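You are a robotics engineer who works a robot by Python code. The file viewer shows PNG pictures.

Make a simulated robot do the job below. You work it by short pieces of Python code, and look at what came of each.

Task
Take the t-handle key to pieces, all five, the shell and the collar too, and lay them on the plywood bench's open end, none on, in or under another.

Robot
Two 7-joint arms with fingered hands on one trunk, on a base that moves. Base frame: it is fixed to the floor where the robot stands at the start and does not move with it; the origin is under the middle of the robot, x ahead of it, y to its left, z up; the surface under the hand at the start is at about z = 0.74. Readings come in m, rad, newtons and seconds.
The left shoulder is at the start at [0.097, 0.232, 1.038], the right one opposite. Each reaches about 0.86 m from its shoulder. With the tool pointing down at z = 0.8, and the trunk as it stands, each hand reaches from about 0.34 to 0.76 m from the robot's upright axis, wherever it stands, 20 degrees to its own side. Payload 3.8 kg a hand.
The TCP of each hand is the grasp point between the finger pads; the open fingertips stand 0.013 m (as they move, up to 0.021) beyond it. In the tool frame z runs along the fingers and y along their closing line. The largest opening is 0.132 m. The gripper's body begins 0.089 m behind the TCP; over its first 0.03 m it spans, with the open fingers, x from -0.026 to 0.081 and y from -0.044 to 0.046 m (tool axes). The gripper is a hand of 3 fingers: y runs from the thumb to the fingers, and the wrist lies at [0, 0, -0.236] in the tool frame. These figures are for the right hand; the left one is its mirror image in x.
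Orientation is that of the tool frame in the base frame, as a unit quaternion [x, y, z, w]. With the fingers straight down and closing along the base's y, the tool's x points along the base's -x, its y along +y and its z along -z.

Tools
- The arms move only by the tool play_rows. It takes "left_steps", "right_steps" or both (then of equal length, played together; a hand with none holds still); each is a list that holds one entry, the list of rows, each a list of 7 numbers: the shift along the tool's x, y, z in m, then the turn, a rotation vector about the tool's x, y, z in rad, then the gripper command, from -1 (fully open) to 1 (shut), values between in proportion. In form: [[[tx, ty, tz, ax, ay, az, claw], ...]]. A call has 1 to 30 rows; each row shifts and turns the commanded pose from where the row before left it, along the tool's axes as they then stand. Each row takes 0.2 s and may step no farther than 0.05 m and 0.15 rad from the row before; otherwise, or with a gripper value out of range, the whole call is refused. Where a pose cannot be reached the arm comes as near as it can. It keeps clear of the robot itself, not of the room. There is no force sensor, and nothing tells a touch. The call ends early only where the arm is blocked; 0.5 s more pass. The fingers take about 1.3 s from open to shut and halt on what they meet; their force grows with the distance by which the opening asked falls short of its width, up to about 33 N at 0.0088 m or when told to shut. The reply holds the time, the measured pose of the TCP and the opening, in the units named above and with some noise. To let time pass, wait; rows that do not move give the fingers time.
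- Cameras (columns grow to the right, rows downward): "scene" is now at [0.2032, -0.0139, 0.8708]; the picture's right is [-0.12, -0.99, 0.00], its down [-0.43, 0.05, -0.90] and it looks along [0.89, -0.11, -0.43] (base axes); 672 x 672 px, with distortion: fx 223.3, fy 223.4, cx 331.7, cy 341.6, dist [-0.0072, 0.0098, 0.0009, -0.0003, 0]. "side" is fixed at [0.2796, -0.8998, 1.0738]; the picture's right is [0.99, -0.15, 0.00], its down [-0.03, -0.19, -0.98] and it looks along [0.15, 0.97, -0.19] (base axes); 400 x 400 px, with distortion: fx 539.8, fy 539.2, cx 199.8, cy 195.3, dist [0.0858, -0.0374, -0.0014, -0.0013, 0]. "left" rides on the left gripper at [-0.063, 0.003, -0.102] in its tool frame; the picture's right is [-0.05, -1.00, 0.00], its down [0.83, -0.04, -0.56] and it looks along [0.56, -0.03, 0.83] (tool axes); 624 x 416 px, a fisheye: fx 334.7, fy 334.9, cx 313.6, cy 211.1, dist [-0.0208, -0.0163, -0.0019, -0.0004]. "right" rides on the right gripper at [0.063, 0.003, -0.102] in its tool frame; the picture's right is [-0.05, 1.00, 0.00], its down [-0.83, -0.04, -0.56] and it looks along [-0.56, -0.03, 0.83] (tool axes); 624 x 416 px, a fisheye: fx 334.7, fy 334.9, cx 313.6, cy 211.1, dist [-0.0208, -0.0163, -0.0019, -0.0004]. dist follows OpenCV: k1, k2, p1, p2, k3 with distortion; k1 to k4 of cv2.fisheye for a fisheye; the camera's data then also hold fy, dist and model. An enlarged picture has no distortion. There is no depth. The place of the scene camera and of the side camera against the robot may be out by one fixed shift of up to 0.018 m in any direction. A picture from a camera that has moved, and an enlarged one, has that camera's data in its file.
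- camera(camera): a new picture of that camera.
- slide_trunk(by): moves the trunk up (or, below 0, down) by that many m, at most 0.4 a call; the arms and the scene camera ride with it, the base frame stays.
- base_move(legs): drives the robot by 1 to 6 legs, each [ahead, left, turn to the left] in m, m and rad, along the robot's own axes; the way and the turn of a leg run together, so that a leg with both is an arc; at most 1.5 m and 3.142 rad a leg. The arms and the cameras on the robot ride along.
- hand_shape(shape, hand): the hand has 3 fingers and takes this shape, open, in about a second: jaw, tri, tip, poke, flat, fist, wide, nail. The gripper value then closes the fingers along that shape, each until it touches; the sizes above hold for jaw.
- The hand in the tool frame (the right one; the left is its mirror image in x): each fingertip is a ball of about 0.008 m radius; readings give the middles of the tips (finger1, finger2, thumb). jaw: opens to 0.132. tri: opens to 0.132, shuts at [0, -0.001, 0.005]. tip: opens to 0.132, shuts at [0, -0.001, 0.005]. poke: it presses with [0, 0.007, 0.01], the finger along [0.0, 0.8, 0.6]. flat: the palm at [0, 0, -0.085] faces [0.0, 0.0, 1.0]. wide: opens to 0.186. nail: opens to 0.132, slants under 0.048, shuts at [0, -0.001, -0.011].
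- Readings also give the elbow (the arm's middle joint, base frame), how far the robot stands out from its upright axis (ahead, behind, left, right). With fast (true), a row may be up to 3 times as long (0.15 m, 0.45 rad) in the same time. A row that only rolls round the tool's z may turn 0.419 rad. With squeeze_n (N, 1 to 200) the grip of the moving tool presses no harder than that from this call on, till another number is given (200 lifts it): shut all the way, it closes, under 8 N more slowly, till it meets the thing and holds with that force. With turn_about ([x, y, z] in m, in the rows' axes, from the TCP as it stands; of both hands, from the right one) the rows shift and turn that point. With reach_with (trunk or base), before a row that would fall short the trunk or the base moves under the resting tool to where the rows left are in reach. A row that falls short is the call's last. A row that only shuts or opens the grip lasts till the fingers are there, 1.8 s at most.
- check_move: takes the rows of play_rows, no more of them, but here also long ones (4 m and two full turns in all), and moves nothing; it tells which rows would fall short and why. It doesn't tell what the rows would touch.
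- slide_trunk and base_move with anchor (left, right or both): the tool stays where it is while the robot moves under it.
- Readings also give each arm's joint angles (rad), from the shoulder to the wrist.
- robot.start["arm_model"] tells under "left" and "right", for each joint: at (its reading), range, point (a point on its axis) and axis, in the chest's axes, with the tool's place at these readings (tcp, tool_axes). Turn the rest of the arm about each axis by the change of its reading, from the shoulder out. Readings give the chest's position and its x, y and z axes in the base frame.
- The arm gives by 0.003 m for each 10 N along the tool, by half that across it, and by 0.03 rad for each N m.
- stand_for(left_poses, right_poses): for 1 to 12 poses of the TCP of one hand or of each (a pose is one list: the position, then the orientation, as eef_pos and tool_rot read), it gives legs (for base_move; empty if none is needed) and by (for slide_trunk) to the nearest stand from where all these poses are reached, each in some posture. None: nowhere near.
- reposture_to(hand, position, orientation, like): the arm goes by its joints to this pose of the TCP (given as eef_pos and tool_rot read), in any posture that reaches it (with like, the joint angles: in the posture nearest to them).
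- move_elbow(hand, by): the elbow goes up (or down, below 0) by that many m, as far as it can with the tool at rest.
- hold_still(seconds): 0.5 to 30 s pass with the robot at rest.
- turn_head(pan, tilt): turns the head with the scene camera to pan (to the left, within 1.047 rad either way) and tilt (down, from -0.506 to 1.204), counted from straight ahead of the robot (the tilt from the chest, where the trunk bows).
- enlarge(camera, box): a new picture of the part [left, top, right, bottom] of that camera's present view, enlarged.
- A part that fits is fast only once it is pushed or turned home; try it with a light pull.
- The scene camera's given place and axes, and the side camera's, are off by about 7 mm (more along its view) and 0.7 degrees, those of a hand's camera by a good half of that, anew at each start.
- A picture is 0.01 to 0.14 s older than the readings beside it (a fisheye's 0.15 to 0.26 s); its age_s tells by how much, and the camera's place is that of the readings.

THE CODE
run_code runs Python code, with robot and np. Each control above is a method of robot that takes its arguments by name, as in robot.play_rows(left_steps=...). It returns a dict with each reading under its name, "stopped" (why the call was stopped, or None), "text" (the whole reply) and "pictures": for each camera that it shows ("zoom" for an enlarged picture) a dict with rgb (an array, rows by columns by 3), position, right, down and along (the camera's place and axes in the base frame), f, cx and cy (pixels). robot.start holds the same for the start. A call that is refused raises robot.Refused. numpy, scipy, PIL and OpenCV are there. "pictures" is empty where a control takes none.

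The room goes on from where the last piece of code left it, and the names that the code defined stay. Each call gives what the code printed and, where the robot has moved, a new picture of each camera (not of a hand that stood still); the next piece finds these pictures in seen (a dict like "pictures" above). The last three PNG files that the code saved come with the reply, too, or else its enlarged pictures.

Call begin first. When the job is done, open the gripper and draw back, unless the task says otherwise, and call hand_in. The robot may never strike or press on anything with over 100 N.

Request:
begin()

```text
The code runs in /workdir/runs/start0.
time: 0.0
left_eef_pos: [0.4805, -0.0122, 0.9817]
left_tool_rot: [0.0, 1.0, 0.0, 0.001]
left_gripper_width: 0.1322
left_shape: jaw
left_fingertips: [[-0.0124, 0.0736, 0.0046], [0.0115, 0.0749, 0.0051], [-0.0003, -0.0751, 0.0038]]
left_joint angles: [2.457, 0.745, -1.337, 1.527, -1.173, 1.705, -0.213]
left_elbow: [0.3926, 0.2682, 1.167]
right_eef_pos: [0.3477, -0.2693, 1.0477]
right_tool_rot: [0.0, 1.0, 0.0, 0.0]
right_gripper_width: 0.1321
right_shape: jaw
right_fingertips: [[0.0127, 0.0746, 0.0043], [-0.0125, 0.0739, 0.0054], [-0.0003, -0.0752, 0.0042]]
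right_joint angles: [0.564, 2.285, 0.578, 2.007, 2.419, -1.698, -0.712]
right_elbow: [0.1388, -0.4786, 1.2278]
trunk travel left (down, up): [-0.325, 0.157]
robot x, y, heading: [-0.0015, -0.0028, -0.001]
stands out: [0.568, 0.283, 0.328, 0.556]
chest position: [0.0502, 0.0006, 1.0244]
chest axes: [[0.8578, 0.0, -0.514], [0.0, 1.0, 0.0], [0.514, 0.0, 0.8578]]
head pan, tilt: [-0.12, 0.449]
at 0 s; pictures: scene, right, left, side
```

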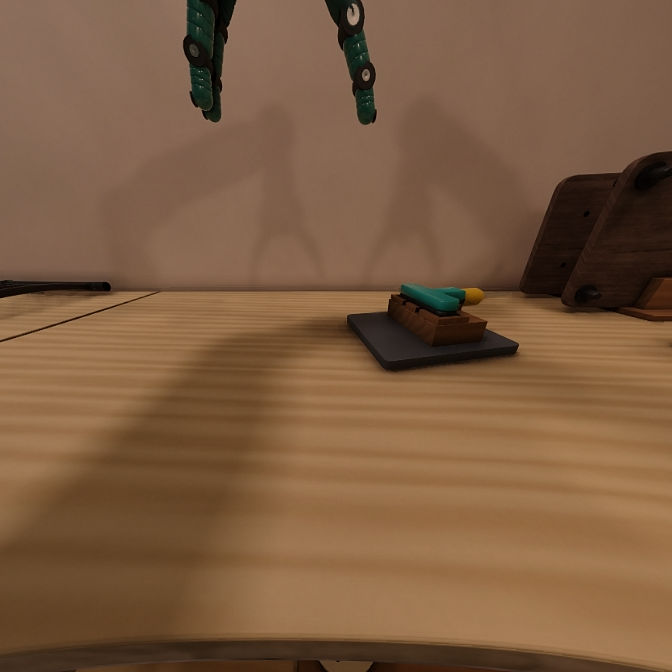

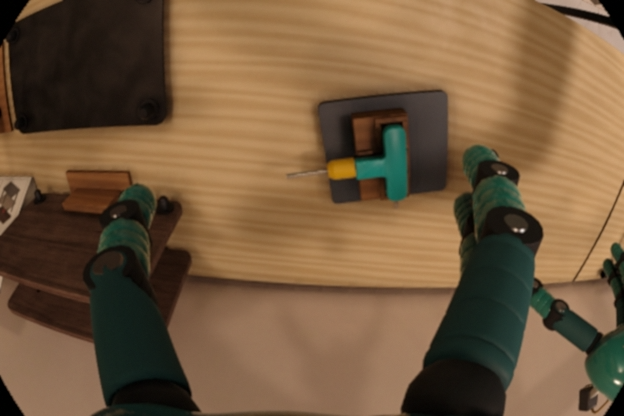

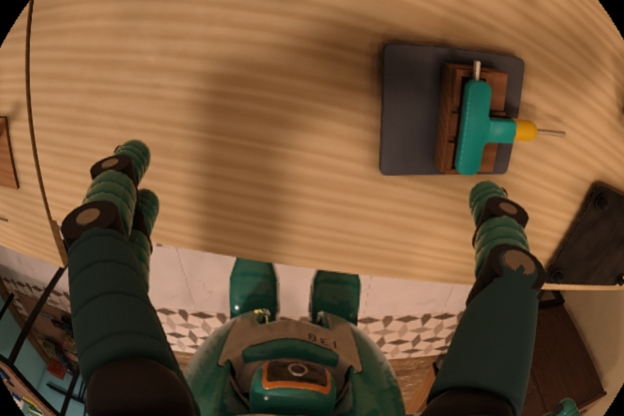

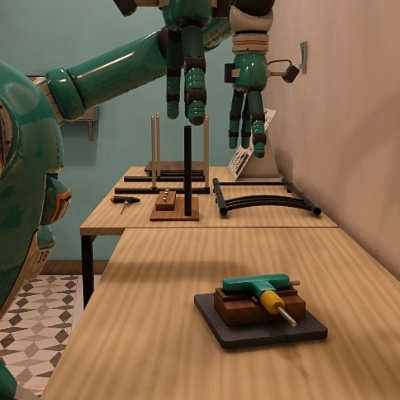

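```python
print(robot.start.keys())
for k,v in robot.start['pictures'].items():
    print(k,{a:(b if a!='rgb' else b.shape) for a,b in v.items()})
from PIL import Image
def z(cam,box,name):
    r=robot.enlarge(camera=cam,box=box)
    p=r['pictures']['zoom']
    Image.fromarray(p['rgb']).save(name+'.png')
    return p
z1=z('side',[190,240,340,370],'a')
z2=z('left',[420,40,580,200],'b')
z3=z('scene',[370,250,510,370],'c')
print({a:(b if a!='rgb' else b.shape) for a,b in z1.items()})
```

```text
dict_keys(['stopped', 'text', 'time', 'left_eef_pos', 'left_tool_rot', 'left_gripper_width', 'left_shape', 'left_fingertips', 'left_joint angles', 'left_elbow', 'right_eef_pos', 'right_tool_rot', 'right_gripper_width', 'right_shape', 'right_fingertips', 'right_joint angles', 'right_elbow', 'trunk travel left (down, up)', 'robot x, y, heading', 'stands out', 'chest position', 'chest axes', 'head pan, tilt', 'pictures', 'arm_model'])
scene {'position': array([ 0.2032, -0.0139,  0.8708]), 'right': array([-0.1208, -0.9927,  0.    ]), 'down': array([-0.4298,  0.0523, -0.9014]), 'along': array([ 0.8948, -0.1089, -0.433 ]), 'f': 223.3, 'cx': 331.7, 'cy': 341.6, 'fy': 223.4, 'dist': array([-0.0072,  0.0098,  0.0009, -0.0003,  0.    ]), 'model': 'radial', 'age_s': 0.091, 'rgb': (672, 672, 3)}
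right {'position': array([ 0.2845, -0.2689,  1.1501]), 'right': array([ 5.170e-02,  9.986e-01, -3.000e-04]), 'down': array([ 0.8303, -0.0428,  0.5556]), 'along': array([ 0.5548, -0.0289, -0.8315]), 'f': 334.7, 'cx': 313.6, 'cy': 211.1, 'fy': 334.9, 'dist': array([-0.0208, -0.0163, -0.0019, -0.0004]), 'model': 'fisheye', 'age_s': 0.242, 'rgb': (416, 624, 3)}
left {'position': array([ 0.5428, -0.0083,  1.0844]), 'right': array([ 5.200e-02, -9.986e-01,  9.000e-04]), 'down': array([-0.8306, -0.0428,  0.5552]), 'along': array([-0.5544, -0.0296, -0.8317]), 'f': 334.7, 'cx': 313.6, 'cy': 211.1, 'fy': 334.9, 'dist': array([-0.0208, -0.0163, -0.0019, -0.0004]), 'model': 'fisheye', 'age_s': 0.185, 'rgb': (416, 624, 3)}
side {'position': array([ 0.2796, -0.8998,  1.0738]), 'right': array([ 0.9882, -0.1529,  0.    ]), 'down': array([-0.0294, -0.1901, -0.9813]), 'along': array([ 0.1501,  0.9698, -0.1924]), 'f': 539.8, 'cx': 199.8, 'cy': 195.3, 'fy': 539.2, 'dist': array([ 0.0858, -0.0374, -0.0014, -0.0013,  0.    ]), 'model': 'radial', 'age_s': 0.082, 'rgb': (400, 400, 3)}
{'position': array([ 0.2796, -0.8998,  1.0738]), 'right': array([ 0.9882, -0.1529,  0.    ]), 'down': array([-0.0294, -0.1901, -0.9813]), 'along': array([ 0.1501,  0.9698, -0.1924]), 'f': 1445.5, 'cx': 26.2, 'cy': -92.4, 'age_s': 0.082, 'rgb': (400, 400, 3)}
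at 0 s; pictures: a.png, b.png, c.png
```

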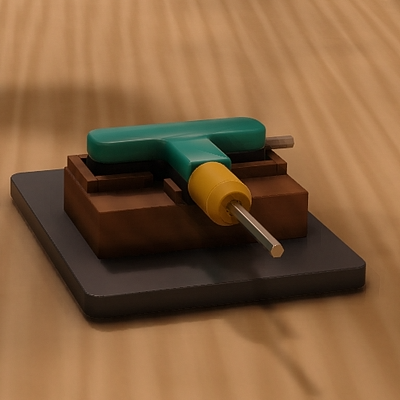

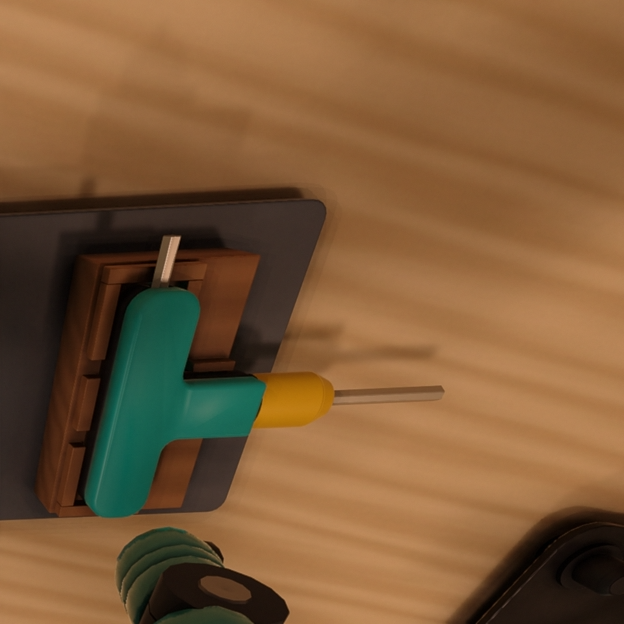

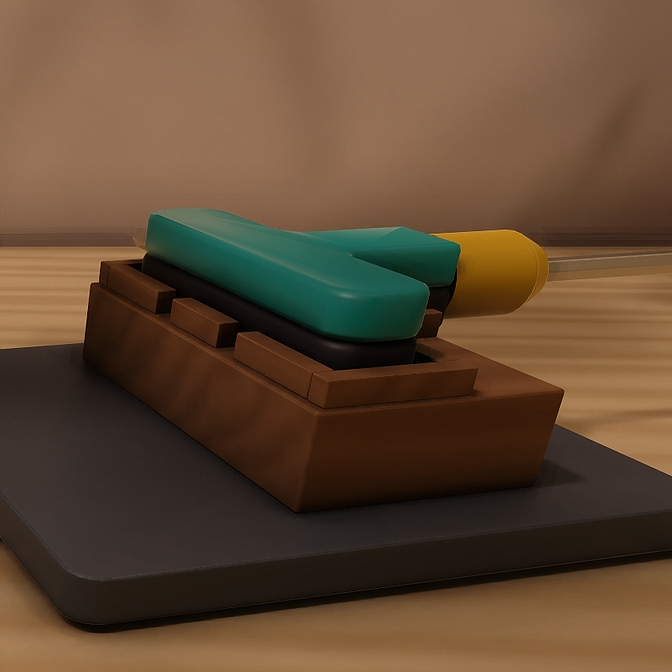

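```python
import cv2, time
from scipy.spatial.transform import Rotation as Ro
np.set_printoptions(precision=4,suppress=True,linewidth=160)
def ray(p,u,v):
    m=p.get('model')
    K=np.array([[p['f'],0,p['cx']],[0,p.get('fy',p['f']),p['cy']],[0,0,1.]])
    pt=np.array([[[u,v]]],float)
    if m=='fisheye': x,y=cv2.fisheye.undistortPoints(pt,K,np.array(p['dist']))[0,0]
    elif m=='radial': x,y=cv2.undistortPoints(pt,K,np.array(p['dist']))[0,0]
    else: x,y=(u-p['cx'])/p['f'],(v-p['cy'])/p.get('fy',p['f'])
    d=x*np.array(p['right'])+y*np.array(p['down'])+np.array(p['along'])
    return np.array(p['position']),d/np.linalg.norm(d)
def onz(p,u,v,zz):
    o,d=ray(p,u,v); return o+d*(zz-o[2])/d[2]
def proj(p,P):
    P=np.atleast_2d(P)-np.array(p['position'])
    c=np.stack([P@p['right'],P@p['down'],P@p['along']],1)
    K=np.array([[p['f'],0,p['cx']],[0,p.get('fy',p['f']),p['cy']],[0,0,1.]])
    m=p.get('model')
    if m=='fisheye': r=cv2.fisheye.projectPoints(c[None],np.zeros(3),np.zeros(3),K,np.array(p['dist']))[0][0]
    else: r=cv2.projectPoints(c,np.zeros(3),np.zeros(3),K,np.array(p['dist']) if m else np.zeros(5))[0][:,0]
    return r
def tri(*obs):
    A=np.zeros((3,3));b=np.zeros(3);R=[]
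    for p,u,v in obs:
        o,d=ray(p,u,v);M=np.eye(3)-np.outer(d,d);A+=M;b+=M@o;R.append((o,M))
    X=np.linalg.solve(A,b)
    return X,[round(float(np.linalg.norm(M@(X-o))),4) for o,M in R]
def save(p,n): Image.fromarray(p['rgb']).save(n+'.png')
S0=robot.start['pictures']
print('tip',tri((z1,277,251),(z2,443,392),(S0['right'],287,175)))
print('sidebit',tri((z1,293,141),(z2,172,237),(S0['right'],396,207)))
r=robot.turn_head(pan=0.8,tilt=0.3); print(r['text']); pl=r['pictures'].get('scene') or robot.camera(camera='scene')['pictures']['scene']; save(pl,'a')
r=robot.turn_head(pan=-0.9,tilt=0.3); pr=r['pictures'].get('scene') or robot.camera(camera='scene')['pictures']['scene']; save(pr,'b')
r=robot.turn_head(pan=-0.3,tilt=0.3)
print(robot.start['arm_model'])
```

```text
tip (array([ 0.475 , -0.3094,  0.7911]), [0.0115, 0.0078, 0.0048])
sidebit (array([ 0.5299, -0.1696,  0.7887]), [0.0128, 0.0098, 0.005])
time: 1.5
left_eef_pos: [0.4805, -0.0122, 0.9817]
left_tool_rot: [0.0, 1.0, 0.0, 0.0]
left_gripper_width: 0.1322
left_shape: jaw
left_fingertips: [[-0.0124, 0.0736, 0.0046], [0.0115, 0.0749, 0.0051], [-0.0003, -0.0751, 0.0038]]
left_joint angles: [2.457, 0.745, -1.337, 1.527, -1.173, 1.705, -0.213]
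left_elbow: [0.3926, 0.2682, 1.167]
right_eef_pos: [0.3477, -0.2694, 1.0477]
right_tool_rot: [0.0, 1.0, 0.0, 0.0]
right_gripper_width: 0.1321
right_shape: jaw
right_fingertips: [[0.0127, 0.0746, 0.0043], [-0.0125, 0.0739, 0.0054], [-0.0003, -0.0752, 0.0042]]
right_joint angles: [0.564, 2.285, 0.578, 2.007, 2.419, -1.698, -0.712]
right_elbow: [0.1388, -0.4786, 1.2278]
trunk travel left (down, up): [-0.325, 0.157]
robot x, y, heading: [-0.0015, -0.0028, -0.001]
stands out: [0.568, 0.283, 0.328, 0.556]
chest position: [0.0502, 0.0006, 1.0244]
chest axes: [[0.8578, 0.0, -0.5141], [0.0, 1.0, 0.0], [0.5141, 0.0, 0.8578]]
head pan, tilt: [0.599, 0.3]
cut short: leg 1
{'left': {'at': [2.45673, 0.74438, -1.33745, 1.52751, -1.17304, 1.70606, -0.21293], 'range': [[-1.15192, 2.96706], [-0.40143, 2.56563], [-2.56563, 2.56563], [0.03491, 2.51327], [-2.86234, 2.86234], [-2.00713, 2.00713], [-3.00197, 3.00197]], 'point': [[0.02, 0.1739, 0.0], [0.0329, 0.2322, 0.0346], [0.0881, 0.252, 0.1115], [0.2196, 0.2691, 0.2965], [0.2468, 0.1842, 0.3411], [0.2691, -0.0118, 0.3864], [0.2974, -0.0119, 0.3392]], 'axis': [[0.0, -0.9553, -0.2955], [-0.7745, -0.187, 0.6044], [-0.5712, -0.2041, -0.795], [0.8164, -0.0404, -0.5761], [-0.1102, 0.9684, -0.224], [0.8389, 0.2115, 0.5016], [-0.5133, 0.0008, 0.8582]], 'slides': [False, False, False, False, False, False, False], 'tcp': [0.3905, -0.012, 0.1836], 'tool_axes': [[-0.8582, -0.0001, -0.5133], [0.0004, 1.0, -0.0007], [0.5133, -0.0008, -0.8582]]}, 'right': {'at': [0.56461, 2.28411, 0.57718, 2.00783, 2.4199, -1.69873, -0.71209], 'range': [[-1.15192, 2.96706], [-0.40143, 2.56563], [-2.56563, 2.56563], [0.03491, 2.51327], [-2.86234, 2.86234], [-2.00713, 2.00713], [-3.00197, 3.00197]], 'point': [[0.02, -0.1739, 0.0], [0.0309, -0.242, 0.003], [0.0101, -0.3169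, 0.0606], [-0.0253, -0.4779, 0.2175], [0.0211, -0.4213, 0.2852], [0.1203, -0.2694, 0.3749], [0.1486, -0.2694, 0.3277]], 'axis': [[0.0, -0.9553, 0.2955], [-0.8448, -0.1581, -0.5111], [-0.2149, -0.7746, 0.5949], [-0.8716, 0.4269, 0.241], [0.4902, 0.7506, 0.4431], [0.6488, -0.6537, 0.3896], [0.5147, -0.0001, -0.8573]], 'slides': [False, False, False, False, False, False, False], 'tcp': [0.2419, -0.2695, 0.1723], 'tool_axes': [[-0.8573, 0.0004, -0.5147], [0.0004, 1.0, 0.0001], [0.5147, -0.0001, -0.8573]]}}
at 4 s; pictures: scene, side, a.png, b.png
```

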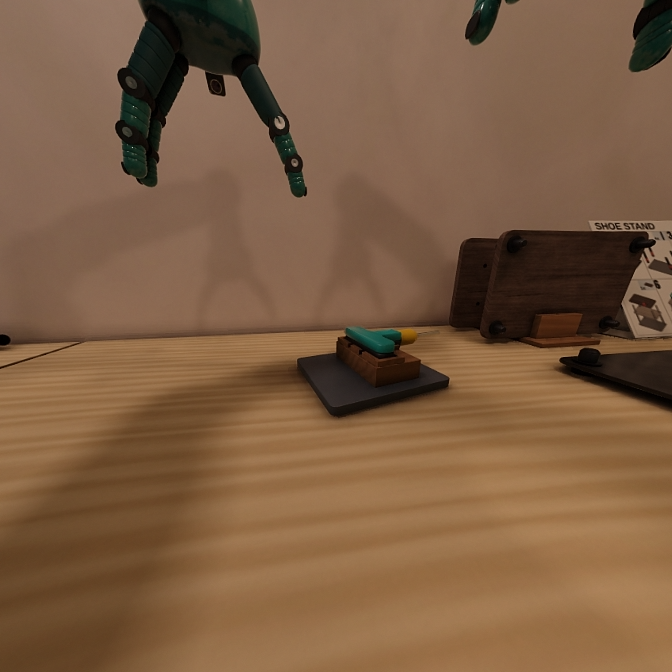

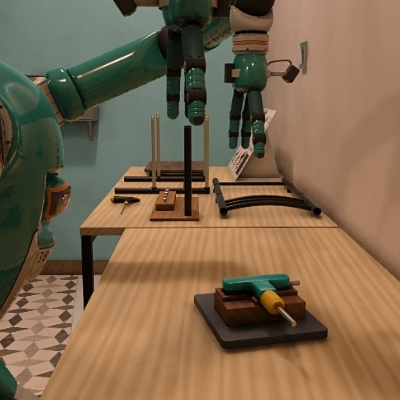

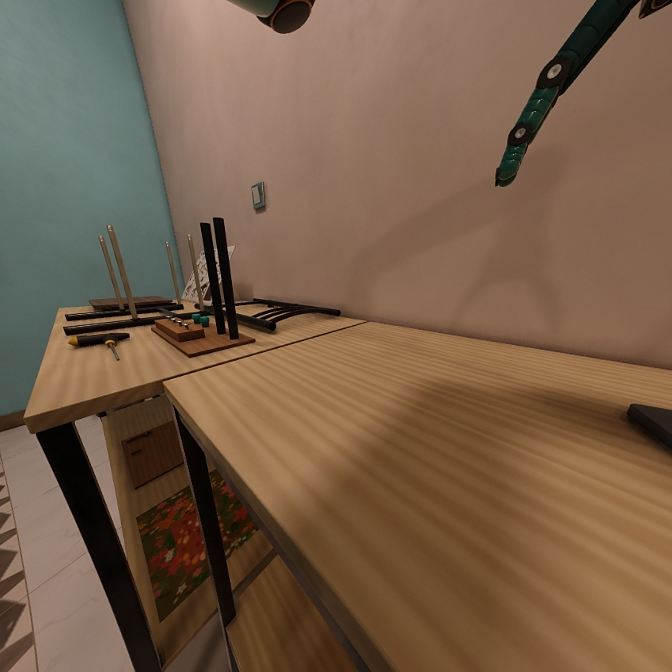

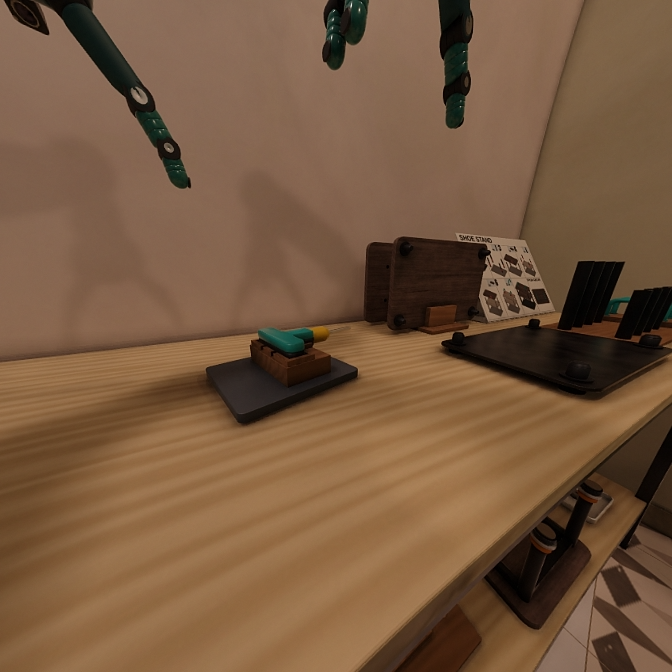

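```python
ST={'r':r}
GR={'left':-1.,'right':-1.}
def upd(r):
    if r.get('stopped'): print('STOPPED',r['stopped'])
    ST['r']=r; return r
def pose(h):
    r=ST['r']; return np.array(r[h+'_eef_pos']),Ro.from_quat(r[h+'_tool_rot'])
def mkrows(p0,R0,p1,R1,g,step=0.03,astep=0.12,nmin=1):
    dv=(R0.inv()*R1).as_rotvec()
    n=max(nmin,int(np.ceil(np.linalg.norm(p1-p0)/step)),int(np.ceil(np.linalg.norm(dv)/astep)))
    rows=[];R=R0
    for i in range(n):
        t=R.inv().apply((p1-p0)/n)
        rows.append([*map(float,t),*map(float,dv/n),float(g)])
        R=R*Ro.from_rotvec(dv/n)
    return rows
def play(h,rows,**kw):
    for i in range(0,len(rows),30):
        r=upd(robot.play_rows(**{h+'_steps':[rows[i:i+30]]},**kw))
        if r.get('stopped'): break
    GR[h]=rows[-1][6]
    return r
def go(h,p=None,R=None,g=None,step=0.03,astep=0.12,quiet=False,**kw):
    p0,R0=pose(h)
    p=p0 if p is None else np.array(p,float); R=R0 if R is None else R; g=GR[h] if g is None else g
    r=play(h,mkrows(p0,R0,p,R,g,step,astep),**kw)
    p2,R2=pose(h)
    if not quiet: print(h,'at',p2,'err',p2-p,'aerr',round((R2.inv()*R).magnitude(),4),'w',r[h+'_gripper_width'])
    return r
def grip(h,g,n=1,**kw):
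    r=play(h,[[0,0,0,0,0,0,float(g)]]*n,**kw); print(h,'width',r[h+'_gripper_width'],'tips',r[h+'_fingertips']); return r
DOWN=Ro.from_quat([0,1,0,0])
def yaw(a): return Ro.from_euler('z',a,degrees=True)*DOWN
def chk(h,p,R):
    p0,R0=pose(h)
    print(robot.check_move(**{h+'_steps':[mkrows(p0,R0,np.array(p,float),R,GR[h],0.1,0.3)]})['text'])
def cam(c): return robot.camera(camera=c)['pictures'][c]
def zoomat(c,P,half,name):
    p=cam(c); u,v=proj(p,P)[0]; H,W=p['rgb'].shape[:2]
    u=min(max(u,half),W-half); v=min(max(v,half),H-half)
    return z(c,[int(u-half),int(v-half),int(u+half),int(v+half)],name)
chk('right',[0.43,-0.22,0.88],DOWN)
go('right',[0.44,-0.22,0.90],DOWN)
upd(robot.hold_still(seconds=0.5))
A0=cam('right')
A1=zoomat('right',[0.48,-0.22,0.79],95,'a')
```

```text
every row is in reach
right fingertips at the last pose, as now bent (base frame): [[0.418, -0.146, 0.876], [0.442, -0.146, 0.876], [0.429, -0.295, 0.877]]
right at [ 0.439  -0.2198  0.8987] err [-0.001   0.0002 -0.0013] aerr 0.002 w 0.1321
at 7 s; pictures: scene, right, side, a.png
```

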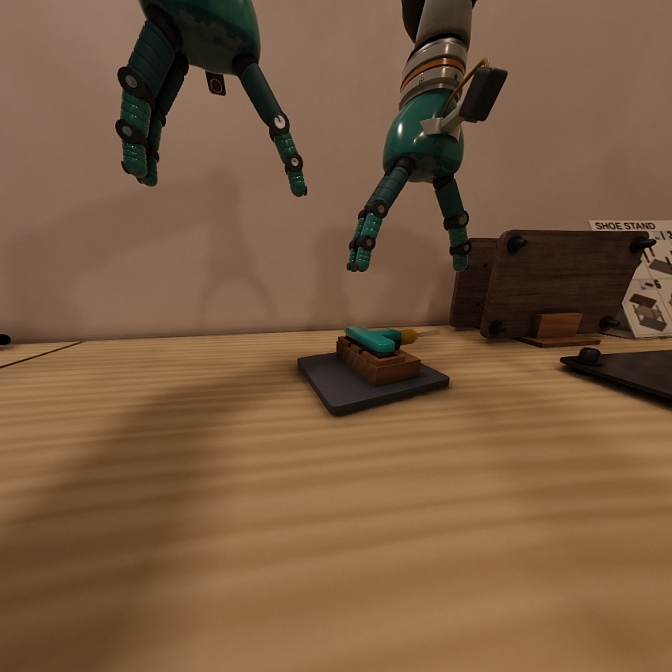

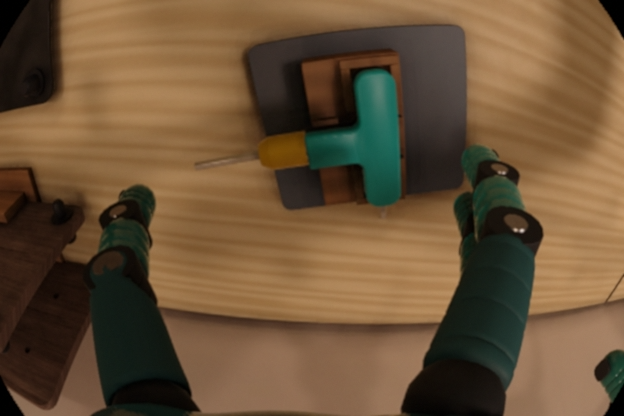

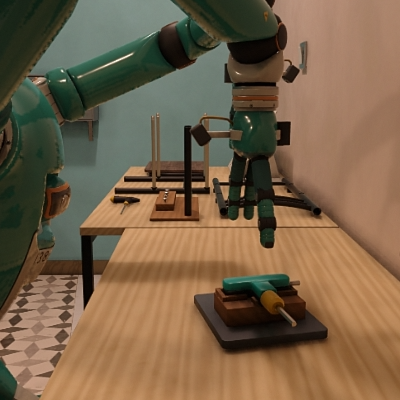

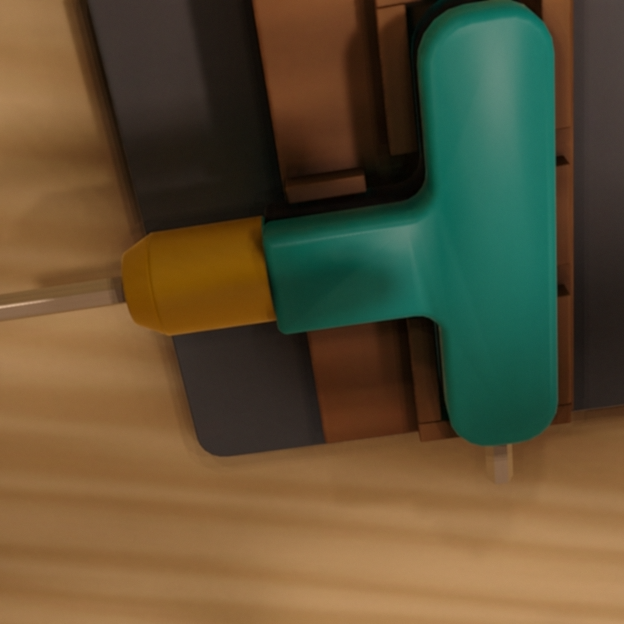

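```python
for a in (90,-90,45,-45):
    print(a); chk('right',[0.47,-0.26,0.88],yaw(a))
print(ST['r']['right_joint angles'])
for a in (90,-90,45,-45):
    print('L',a); chk('left',[0.47,-0.16,0.88],yaw(a))
```

```text
90
every row is in reach
right fingertips at the last pose, as now bent (base frame): [[0.397, -0.272, 0.877], [0.397, -0.248, 0.877], [0.546, -0.26, 0.878]]
-90
every row is in reach
right fingertips at the last pose, as now bent (base frame): [[0.545, -0.248, 0.877], [0.545, -0.272, 0.877], [0.396, -0.26, 0.878]]
45
every row is in reach
right fingertips at the last pose, as now bent (base frame): [[0.41, -0.216, 0.877], [0.427, -0.199, 0.877], [0.524, -0.313, 0.878]]
-45
every row is in reach
right fingertips at the last pose, as now bent (base frame): [[0.515, -0.199, 0.877], [0.532, -0.216, 0.877], [0.418, -0.313, 0.878]]
[-0.147, 2.461, 0.826, 1.972, 2.175, -1.248, -0.67]
L 90
left hand would fall short: row 6 (row 6: the arm would meet the other arm; short by 0.013 m and 0.122 rad; the last pose is in reach with the trunk moved by -0.15 m; with reach_with the robot looks for a place from which the rows are in reach)
left fingertips at the last pose, as now bent (base frame): [[0.396, -0.148, 0.875], [0.396, -0.172, 0.875], [0.545, -0.16, 0.876]]
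L -90
left hand would fall short: row 6 (row 6: the arm would meet the other arm; short by 0.013 m and 0.122 rad; the last pose is in reach with the trunk moved by -0.15 m; with reach_with the robot looks for a place from which the rows are in reach)
left fingertips at the last pose, as now bent (base frame): [[0.544, -0.172, 0.875], [0.544, -0.148, 0.875], [0.395, -0.16, 0.876]]
L 45
left hand would fall short: row 3 (row 3: the arm would meet the other arm; short by 0.014 m and 0.052 rad; the last pose is in reach with the trunk moved by 0.15 m; with reach_with the robot looks for a place from which the rows are in reach)
left fingertips at the last pose, as now bent (base frame): [[0.426, -0.099, 0.875], [0.409, -0.116, 0.875], [0.523, -0.213, 0.876]]
L -45
left hand would fall short: row 3 (row 3: the arm would meet the other arm; short by 0.015 m and 0.07 rad; the last pose is in reach with the trunk moved by -0.15 m; with reach_with the robot looks for a place from which the rows are in reach)
left fingertips at the last pose, as now bent (base frame): [[0.531, -0.116, 0.875], [0.514, -0.099, 0.875], [0.417, -0.213, 0.876]]
at 7 s; pictures: scene, side
```

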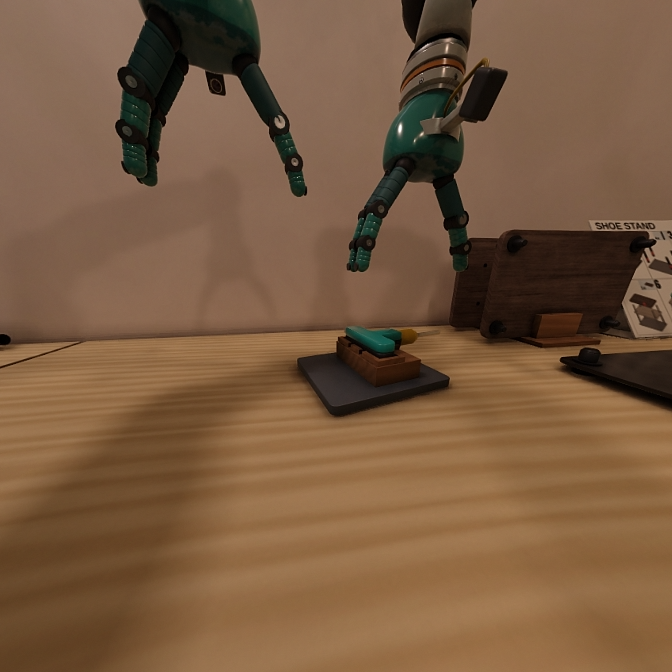

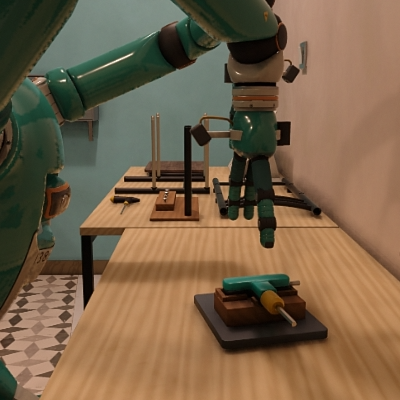

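```python
VIEWS={}
def view(h,name,P,half):
    upd(robot.hold_still(seconds=0.5))
    full=cam(h); zz=zoomat(h,P,half,name)
    VIEWS[name]=dict(full=full,zoom=zz,pose=pose(h),h=h); return zz
VIEWS['A']=dict(full=A0,zoom=A1,pose=pose('right'),h='right')
go('right',[0.47,-0.27,0.87],yaw(88))
print(ST['r']['right_joint angles'])
B1=view('right','B',[0.475,-0.225,0.79],150)
B2=view('right','B2',[0.475,-0.24,0.785],60)
```

```text
right at [ 0.4707 -0.2692  0.8715] err [0.0007 0.0008 0.0015] aerr 0.0027 w 0.1321
[-0.363, 2.365, 0.939, 1.859, 2.047, -1.295, -2.318]
at 11 s; pictures: scene, right, side, B.png, B2.png
```

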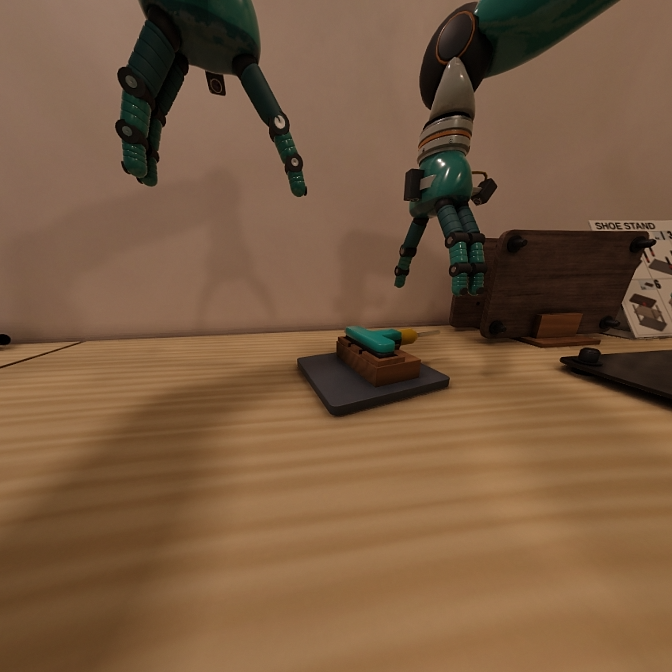

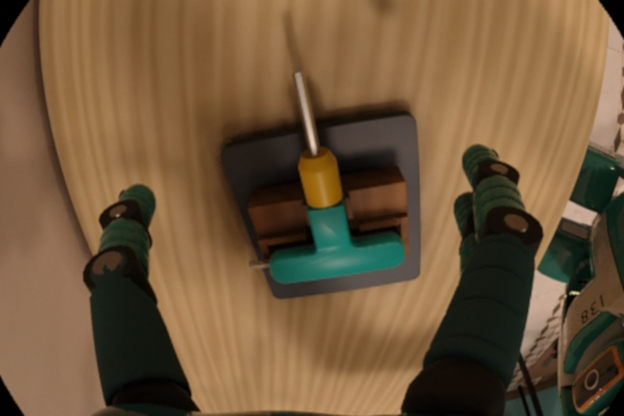

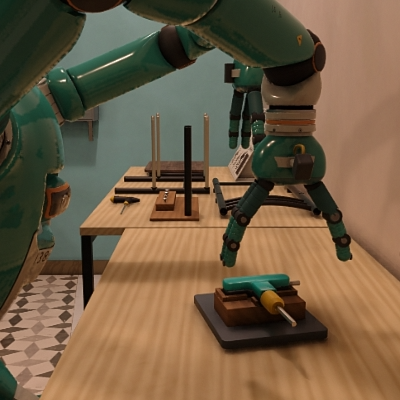

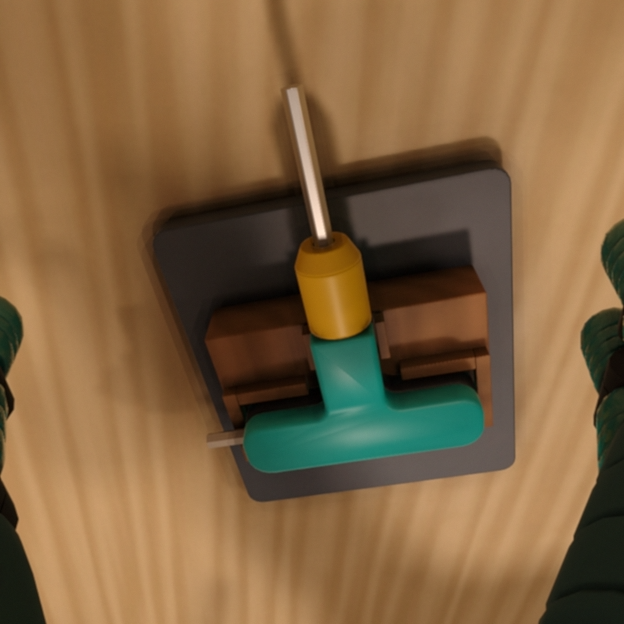

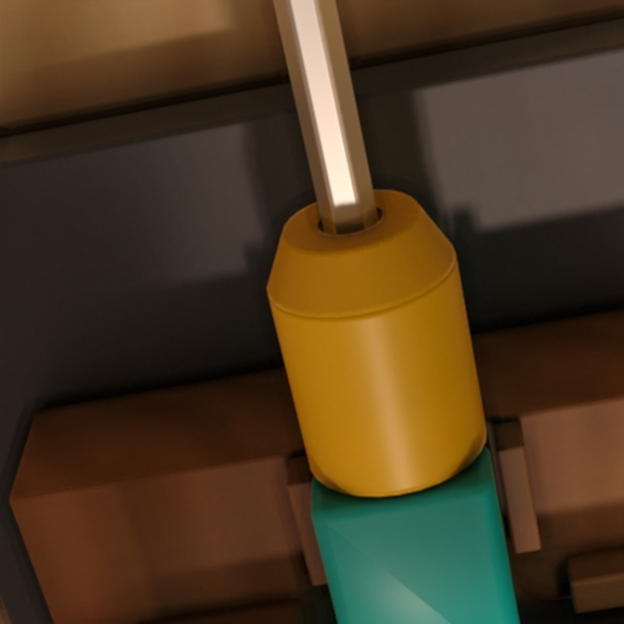

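```python
go('left',[0.46,0.15,0.98],DOWN)
go('right',[0.47,-0.20,0.88],yaw(0))
go('right',[0.47,-0.17,0.87],yaw(-90))
print(ST['r']['right_joint angles'])
C1=view('right','C',[0.475,-0.225,0.79],150)
```

```text
left at [0.4583 0.1516 0.9777] err [-0.0017  0.0016 -0.0023] aerr 0.002 w 0.1322
right at [ 0.4707 -0.1993  0.8812] err [0.0007 0.0007 0.0012] aerr 0.0035 w 0.1321
right at [ 0.4696 -0.1688  0.87  ] err [-0.0004  0.0012  0.    ] aerr 0.0057 w 0.1321
[-0.586, 2.56, 1.269, 1.836, 1.997, -1.333, 1.038]
at 19 s; pictures: scene, right, left, side, C.png
```

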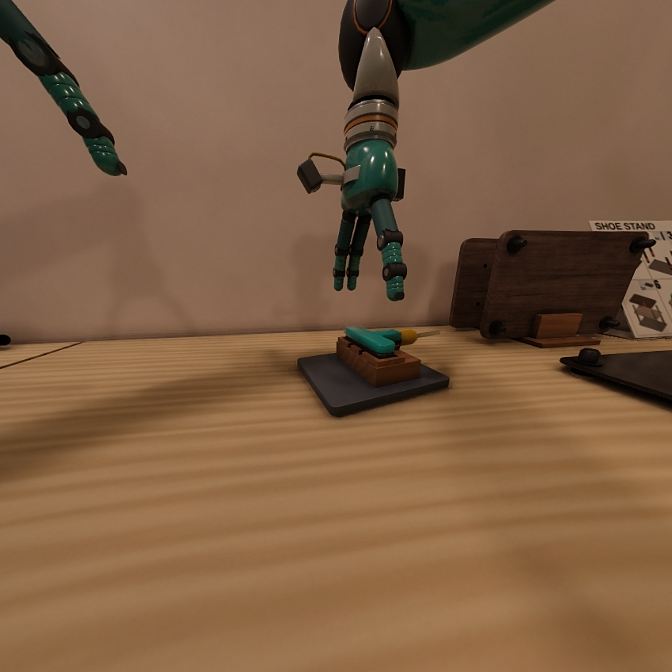

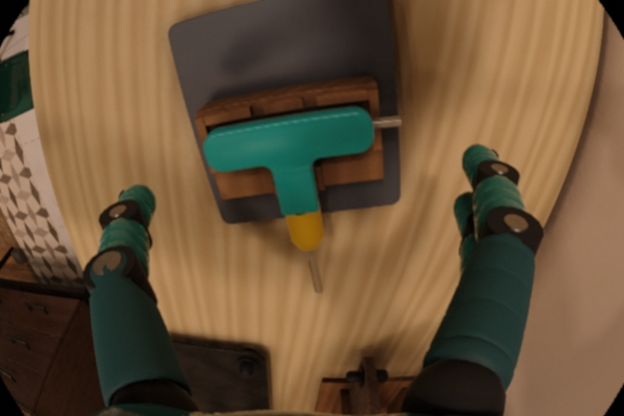

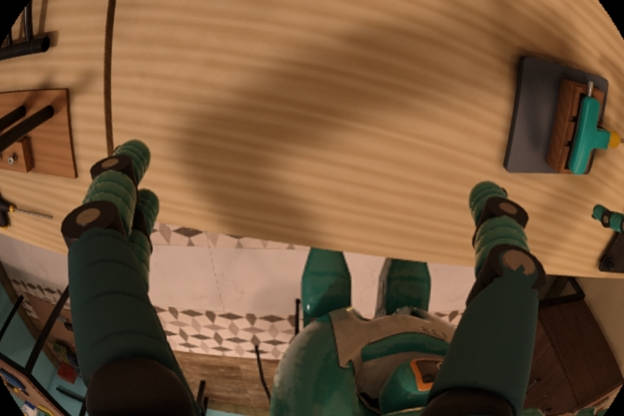

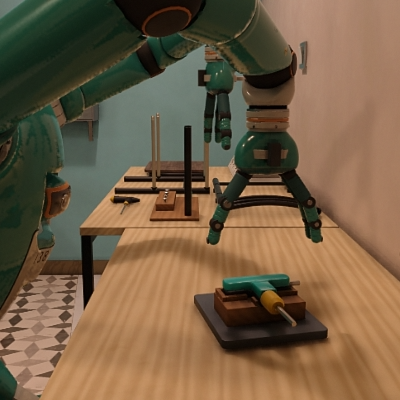

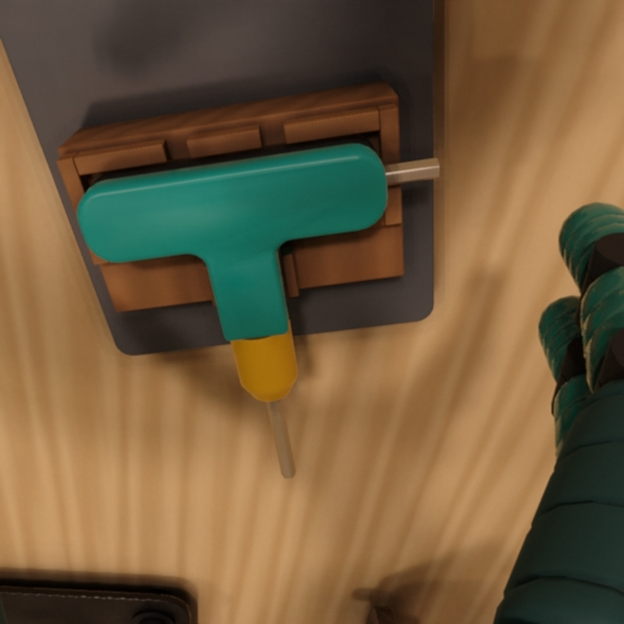

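```python
from scipy.optimize import least_squares
CAL={'right':np.zeros(6),'left':np.zeros(6)}
def fix(p,c):
    # correction in camera axes: shift c[:3], rotation c[3:]
    M=np.stack([p['right'],p['down'],p['along']],1)
    U,_,Vt=np.linalg.svd(M);M=U@Vt
    q=dict(p); q['position']=np.array(p['position'])+M@c[:3]
    M2=M@Ro.from_rotvec(c[3:]).as_matrix()
    q['right'],q['down'],q['along']=M2.T
    return q
OBS={'tip':[(B1,293,89),(C1,289,475),(A0,196,165.5)],
 'side':[(B1,208,440),(C1,438,168),(A1,501,480)],
 'c1':[(B1,486,292),(C1,117,312),(A0,302,64)],
 'c2':[(B1,205,340),(C1,404,275),(A1,326,444)]}
for k,o in OBS.items(): print(k,tri(*o))
def bundle(OBS,c0=np.zeros(6)):
    X0=np.array([tri(*o)[0] for o in OBS.values()])
    def f(x):
        c=x[:6];X=x[6:].reshape(-1,3);res=[]
        for Xi,o in zip(X,OBS.values()):
            for p,u,v in o:
                oo,d=ray(fix(p,c),u,v); e=Xi-oo; res+=list((e-d*(d@e))/0.0005)
        return np.r_[res,c[:3]/0.003,c[3:]/0.006]
    s=least_squares(f,np.r_[c0,X0.ravel()]); return s.x[:6],dict(zip(OBS,s.x[6:].reshape(-1,3))),s
c,X,s=bundle(OBS); print(c,X,s.cost); print(np.sqrt(np.diag(np.linalg.inv(s.jac.T@s.jac))))
for k,o in OBS.items(): print(k,tri(*[(fix(p,c),u,v) for p,u,v in o]))
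```

```text
tip (array([ 0.4702, -0.3065,  0.7926]), [0.0035, 0.0033, 0.0018])
side (array([ 0.5227, -0.1717,  0.7906]), [0.0028, 0.0045, 0.002])
c1 (array([ 0.407 , -0.2263,  0.7801]), [0.003, 0.004, 0.0022])
c2 (array([ 0.5168, -0.2154,  0.7801]), [0.003, 0.0042, 0.0019])
[ 0.0036 -0.003  -0.002   0.0062 -0.0005 -0.0036] {'tip': array([ 0.4704, -0.3087,  0.783 ]), 'side': array([ 0.5243, -0.1678,  0.7819]), 'c1': array([ 0.404 , -0.2256,  0.7707]), 'c2': array([ 0.5186, -0.2133,  0.7706])} 5.693160736492808
[0.0011 0.0021 0.0026 0.0045 0.0047 0.0051 0.0006 0.001  0.0038 0.0007 0.0007 0.0038 0.0008 0.0005 0.0039 0.0006 0.0004 0.0039]
tip (array([ 0.4704, -0.3087,  0.783 ]), [0.0003, 0.0004, 0.0006])
side (array([ 0.5243, -0.1678,  0.7819]), [0.0004, 0.0004, 0.0006])
c1 (array([ 0.404 , -0.2256,  0.7707]), [0.0003, 0.0002, 0.0005])
c2 (array([ 0.5186, -0.2133,  0.7706]), [0.0001, 0.0002, 0.0002])
at 19 s; pictures: none, as the robot has not moved
```

```python
go('right',[0.45,-0.22,0.88],yaw(0))
Rt=yaw(60)*Ro.from_euler('y',-35,degrees=True)
print(Rt.as_matrix())
chk('right',[0.44,-0.29,0.86],Rt)
go('right',[0.44,-0.29,0.86],Rt)
D1=view('right','D',[0.475,-0.225,0.78],150)
```

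```text
right at [ 0.4507 -0.2215  0.8786] err [ 0.0007 -0.0015 -0.0014] aerr 0.0066 w 0.1321
[[-0.4096 -0.866   0.2868]
 [-0.7094  0.5     0.4967]
 [-0.5736 -0.     -0.8192]]
every row is in reach
right fingertips at the last pose, as now bent (base frame): [[0.372, -0.258, 0.849], [0.382, -0.241, 0.863], [0.506, -0.325, 0.857]]
right at [ 0.4396 -0.2894  0.8606] err [-0.0004  0.0006  0.0006] aerr 0.0098 w 0.1321
at 25 s; pictures: scene, right, side, D.png
```

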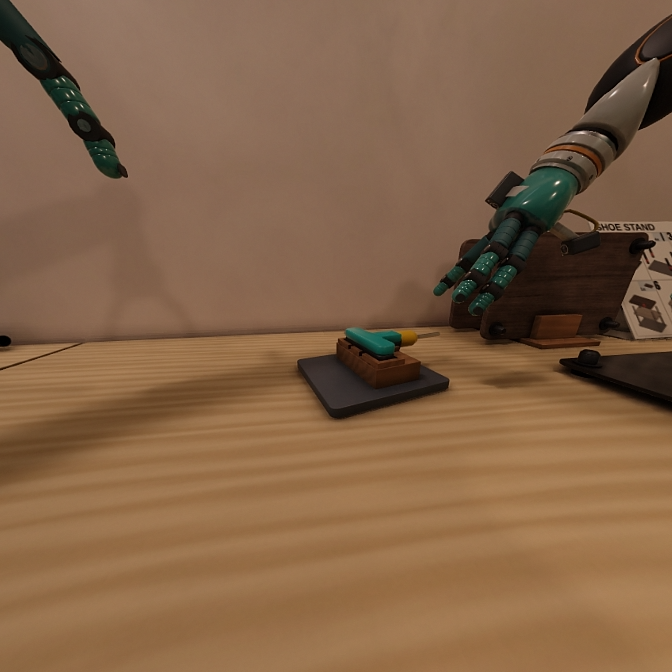

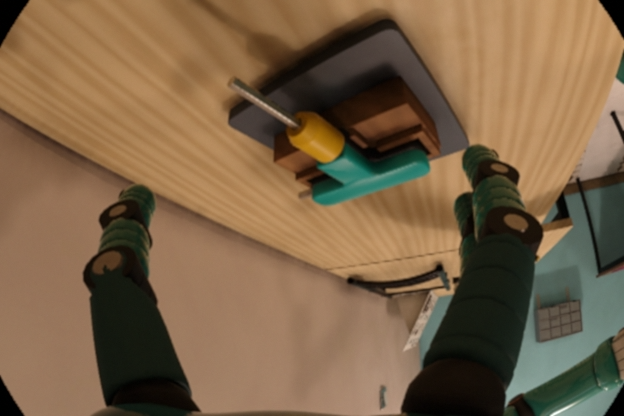

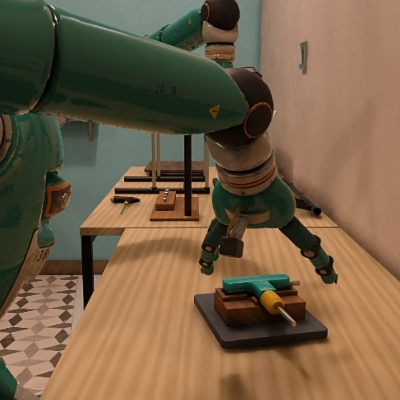

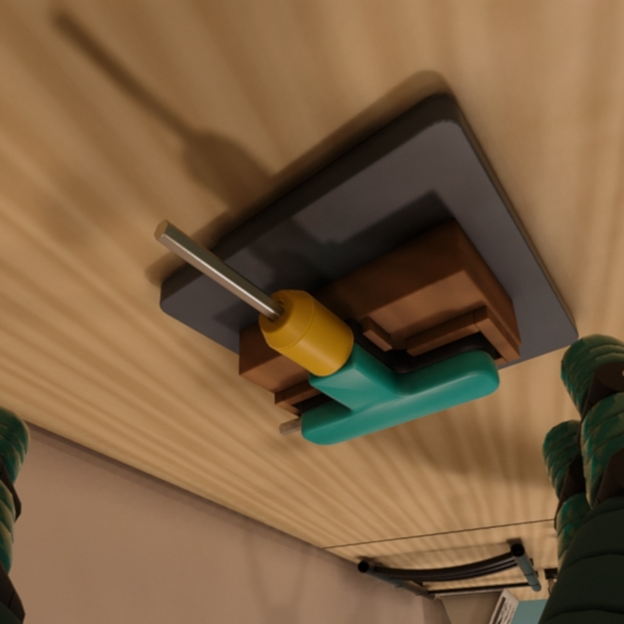

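```python
OBS['tip'].append((D1,162,231));OBS['side'].append((D1,281,429));OBS['c1'].append((D1,464,268));OBS['c2'].append((D1,239,373))
c,X,s=bundle(OBS); print(c,X,s.cost); print(np.sqrt(np.diag(np.linalg.inv(s.jac.T@s.jac))))
for k,o in OBS.items(): print(k,tri(*[(fix(p,c),u,v) for p,u,v in o]))
CAL['right']=c
def F(p,h='right'): return fix(p,CAL[h])
D2=view('right','D2',[0.465,-0.22,0.782],60)
def draw(p,pts,name,h=None,rad=None):
    q=F(p,h) if h else p
    im=p['rgb'].copy()
    for P in pts:
        u,v=proj(q,P)[0]
        cv2.drawMarker(im,(int(round(u)),int(round(v))),(255,0,0),cv2.MARKER_CROSS,8,1)
        if rad:
            d=(P-q['position'])@q['along']; cv2.circle(im,(int(round(u)),int(round(v))),int(q['f']*rad/d),(255,255,0),1)
    Image.fromarray(im).save(name+'.png')
def tips(h):
    p,R=pose(h); return p+R.apply(np.array(ST['r'][h+'_fingertips']))
draw(cam('right'),tips('right'),'tips','right',0.008)
```

```text
[ 0.0042  0.0017 -0.0081  0.001  -0.0028 -0.0015] {'tip': array([ 0.4704, -0.3075,  0.7946]), 'side': array([ 0.5241, -0.1686,  0.7929]), 'c1': array([ 0.4051, -0.2253,  0.7819]), 'c2': array([ 0.5181, -0.2135,  0.7816])} 12.935208850503276
[0.001  0.0011 0.0018 0.004  0.0044 0.0043 0.0005 0.0008 0.0009 0.0006 0.0007 0.0009 0.0007 0.0005 0.001  0.0005 0.0004 0.001 ]
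tip (array([ 0.4704, -0.3075,  0.7946]), [0.0003, 0.0003, 0.0007, 0.0007])
side (array([ 0.5241, -0.1686,  0.7929]), [0.0005, 0.0007, 0.0008, 0.0005])
c1 (array([ 0.4051, -0.2253,  0.7819]), [0.0006, 0.0003, 0.0006, 0.0002])
c2 (array([ 0.5181, -0.2135,  0.7816]), [0.0002, 0.0003, 0.0005, 0.0002])
at 26 s; pictures: scene, side, D2.png, tips.png
```

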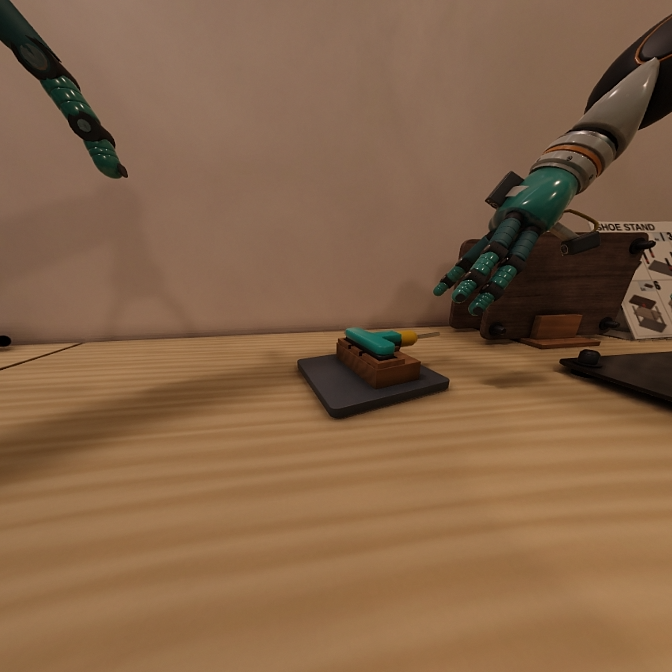

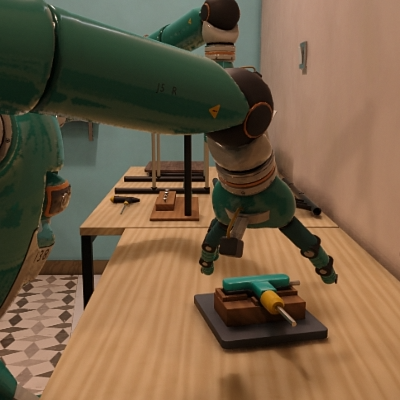

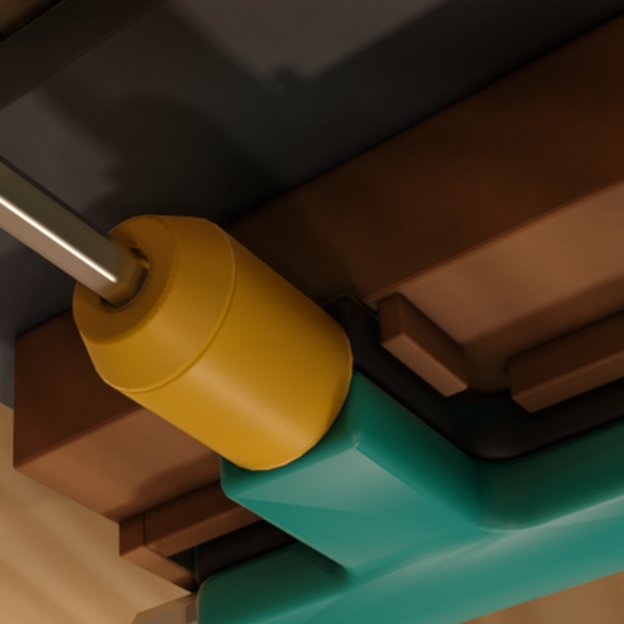

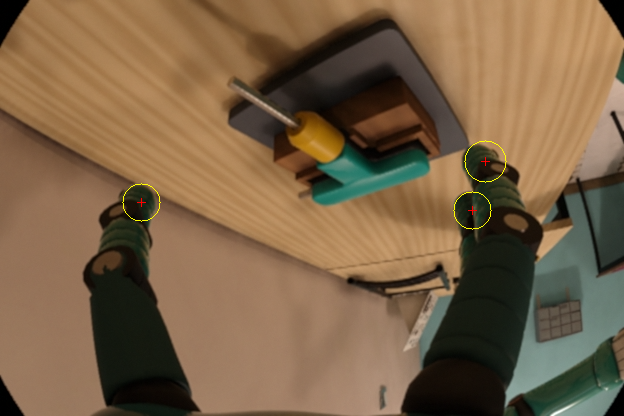

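```python
T=tips('right')
zt=z('right',[98,162,178,242],'x'); zf=z('right',[425,130,535,240],'y')
draw(zt,T[2:],'a','right',0.008); draw(zf,T[:2],'b','right',0.008)
import os; os.remove('x.png'); os.remove('y.png')
print(zt['f'],zt['cx'],zt['cy'],zf['f'],zf['cx'],zf['cy'],zt['along'],zf['along'])
print(proj(F(zt),T[2:]),proj(F(zf),T[:2]))
```

```text
1832.9 1413.2 372.0 1332.7 -463.4 441.6 [ 0.4858  0.7921 -0.3697] [ 0.4858  0.7921 -0.3697]
[[362.3033 319.4094]] [[300.5646 216.7986]
 [224.2847 436.0235]]
at 26 s; pictures: a.png, b.png
```

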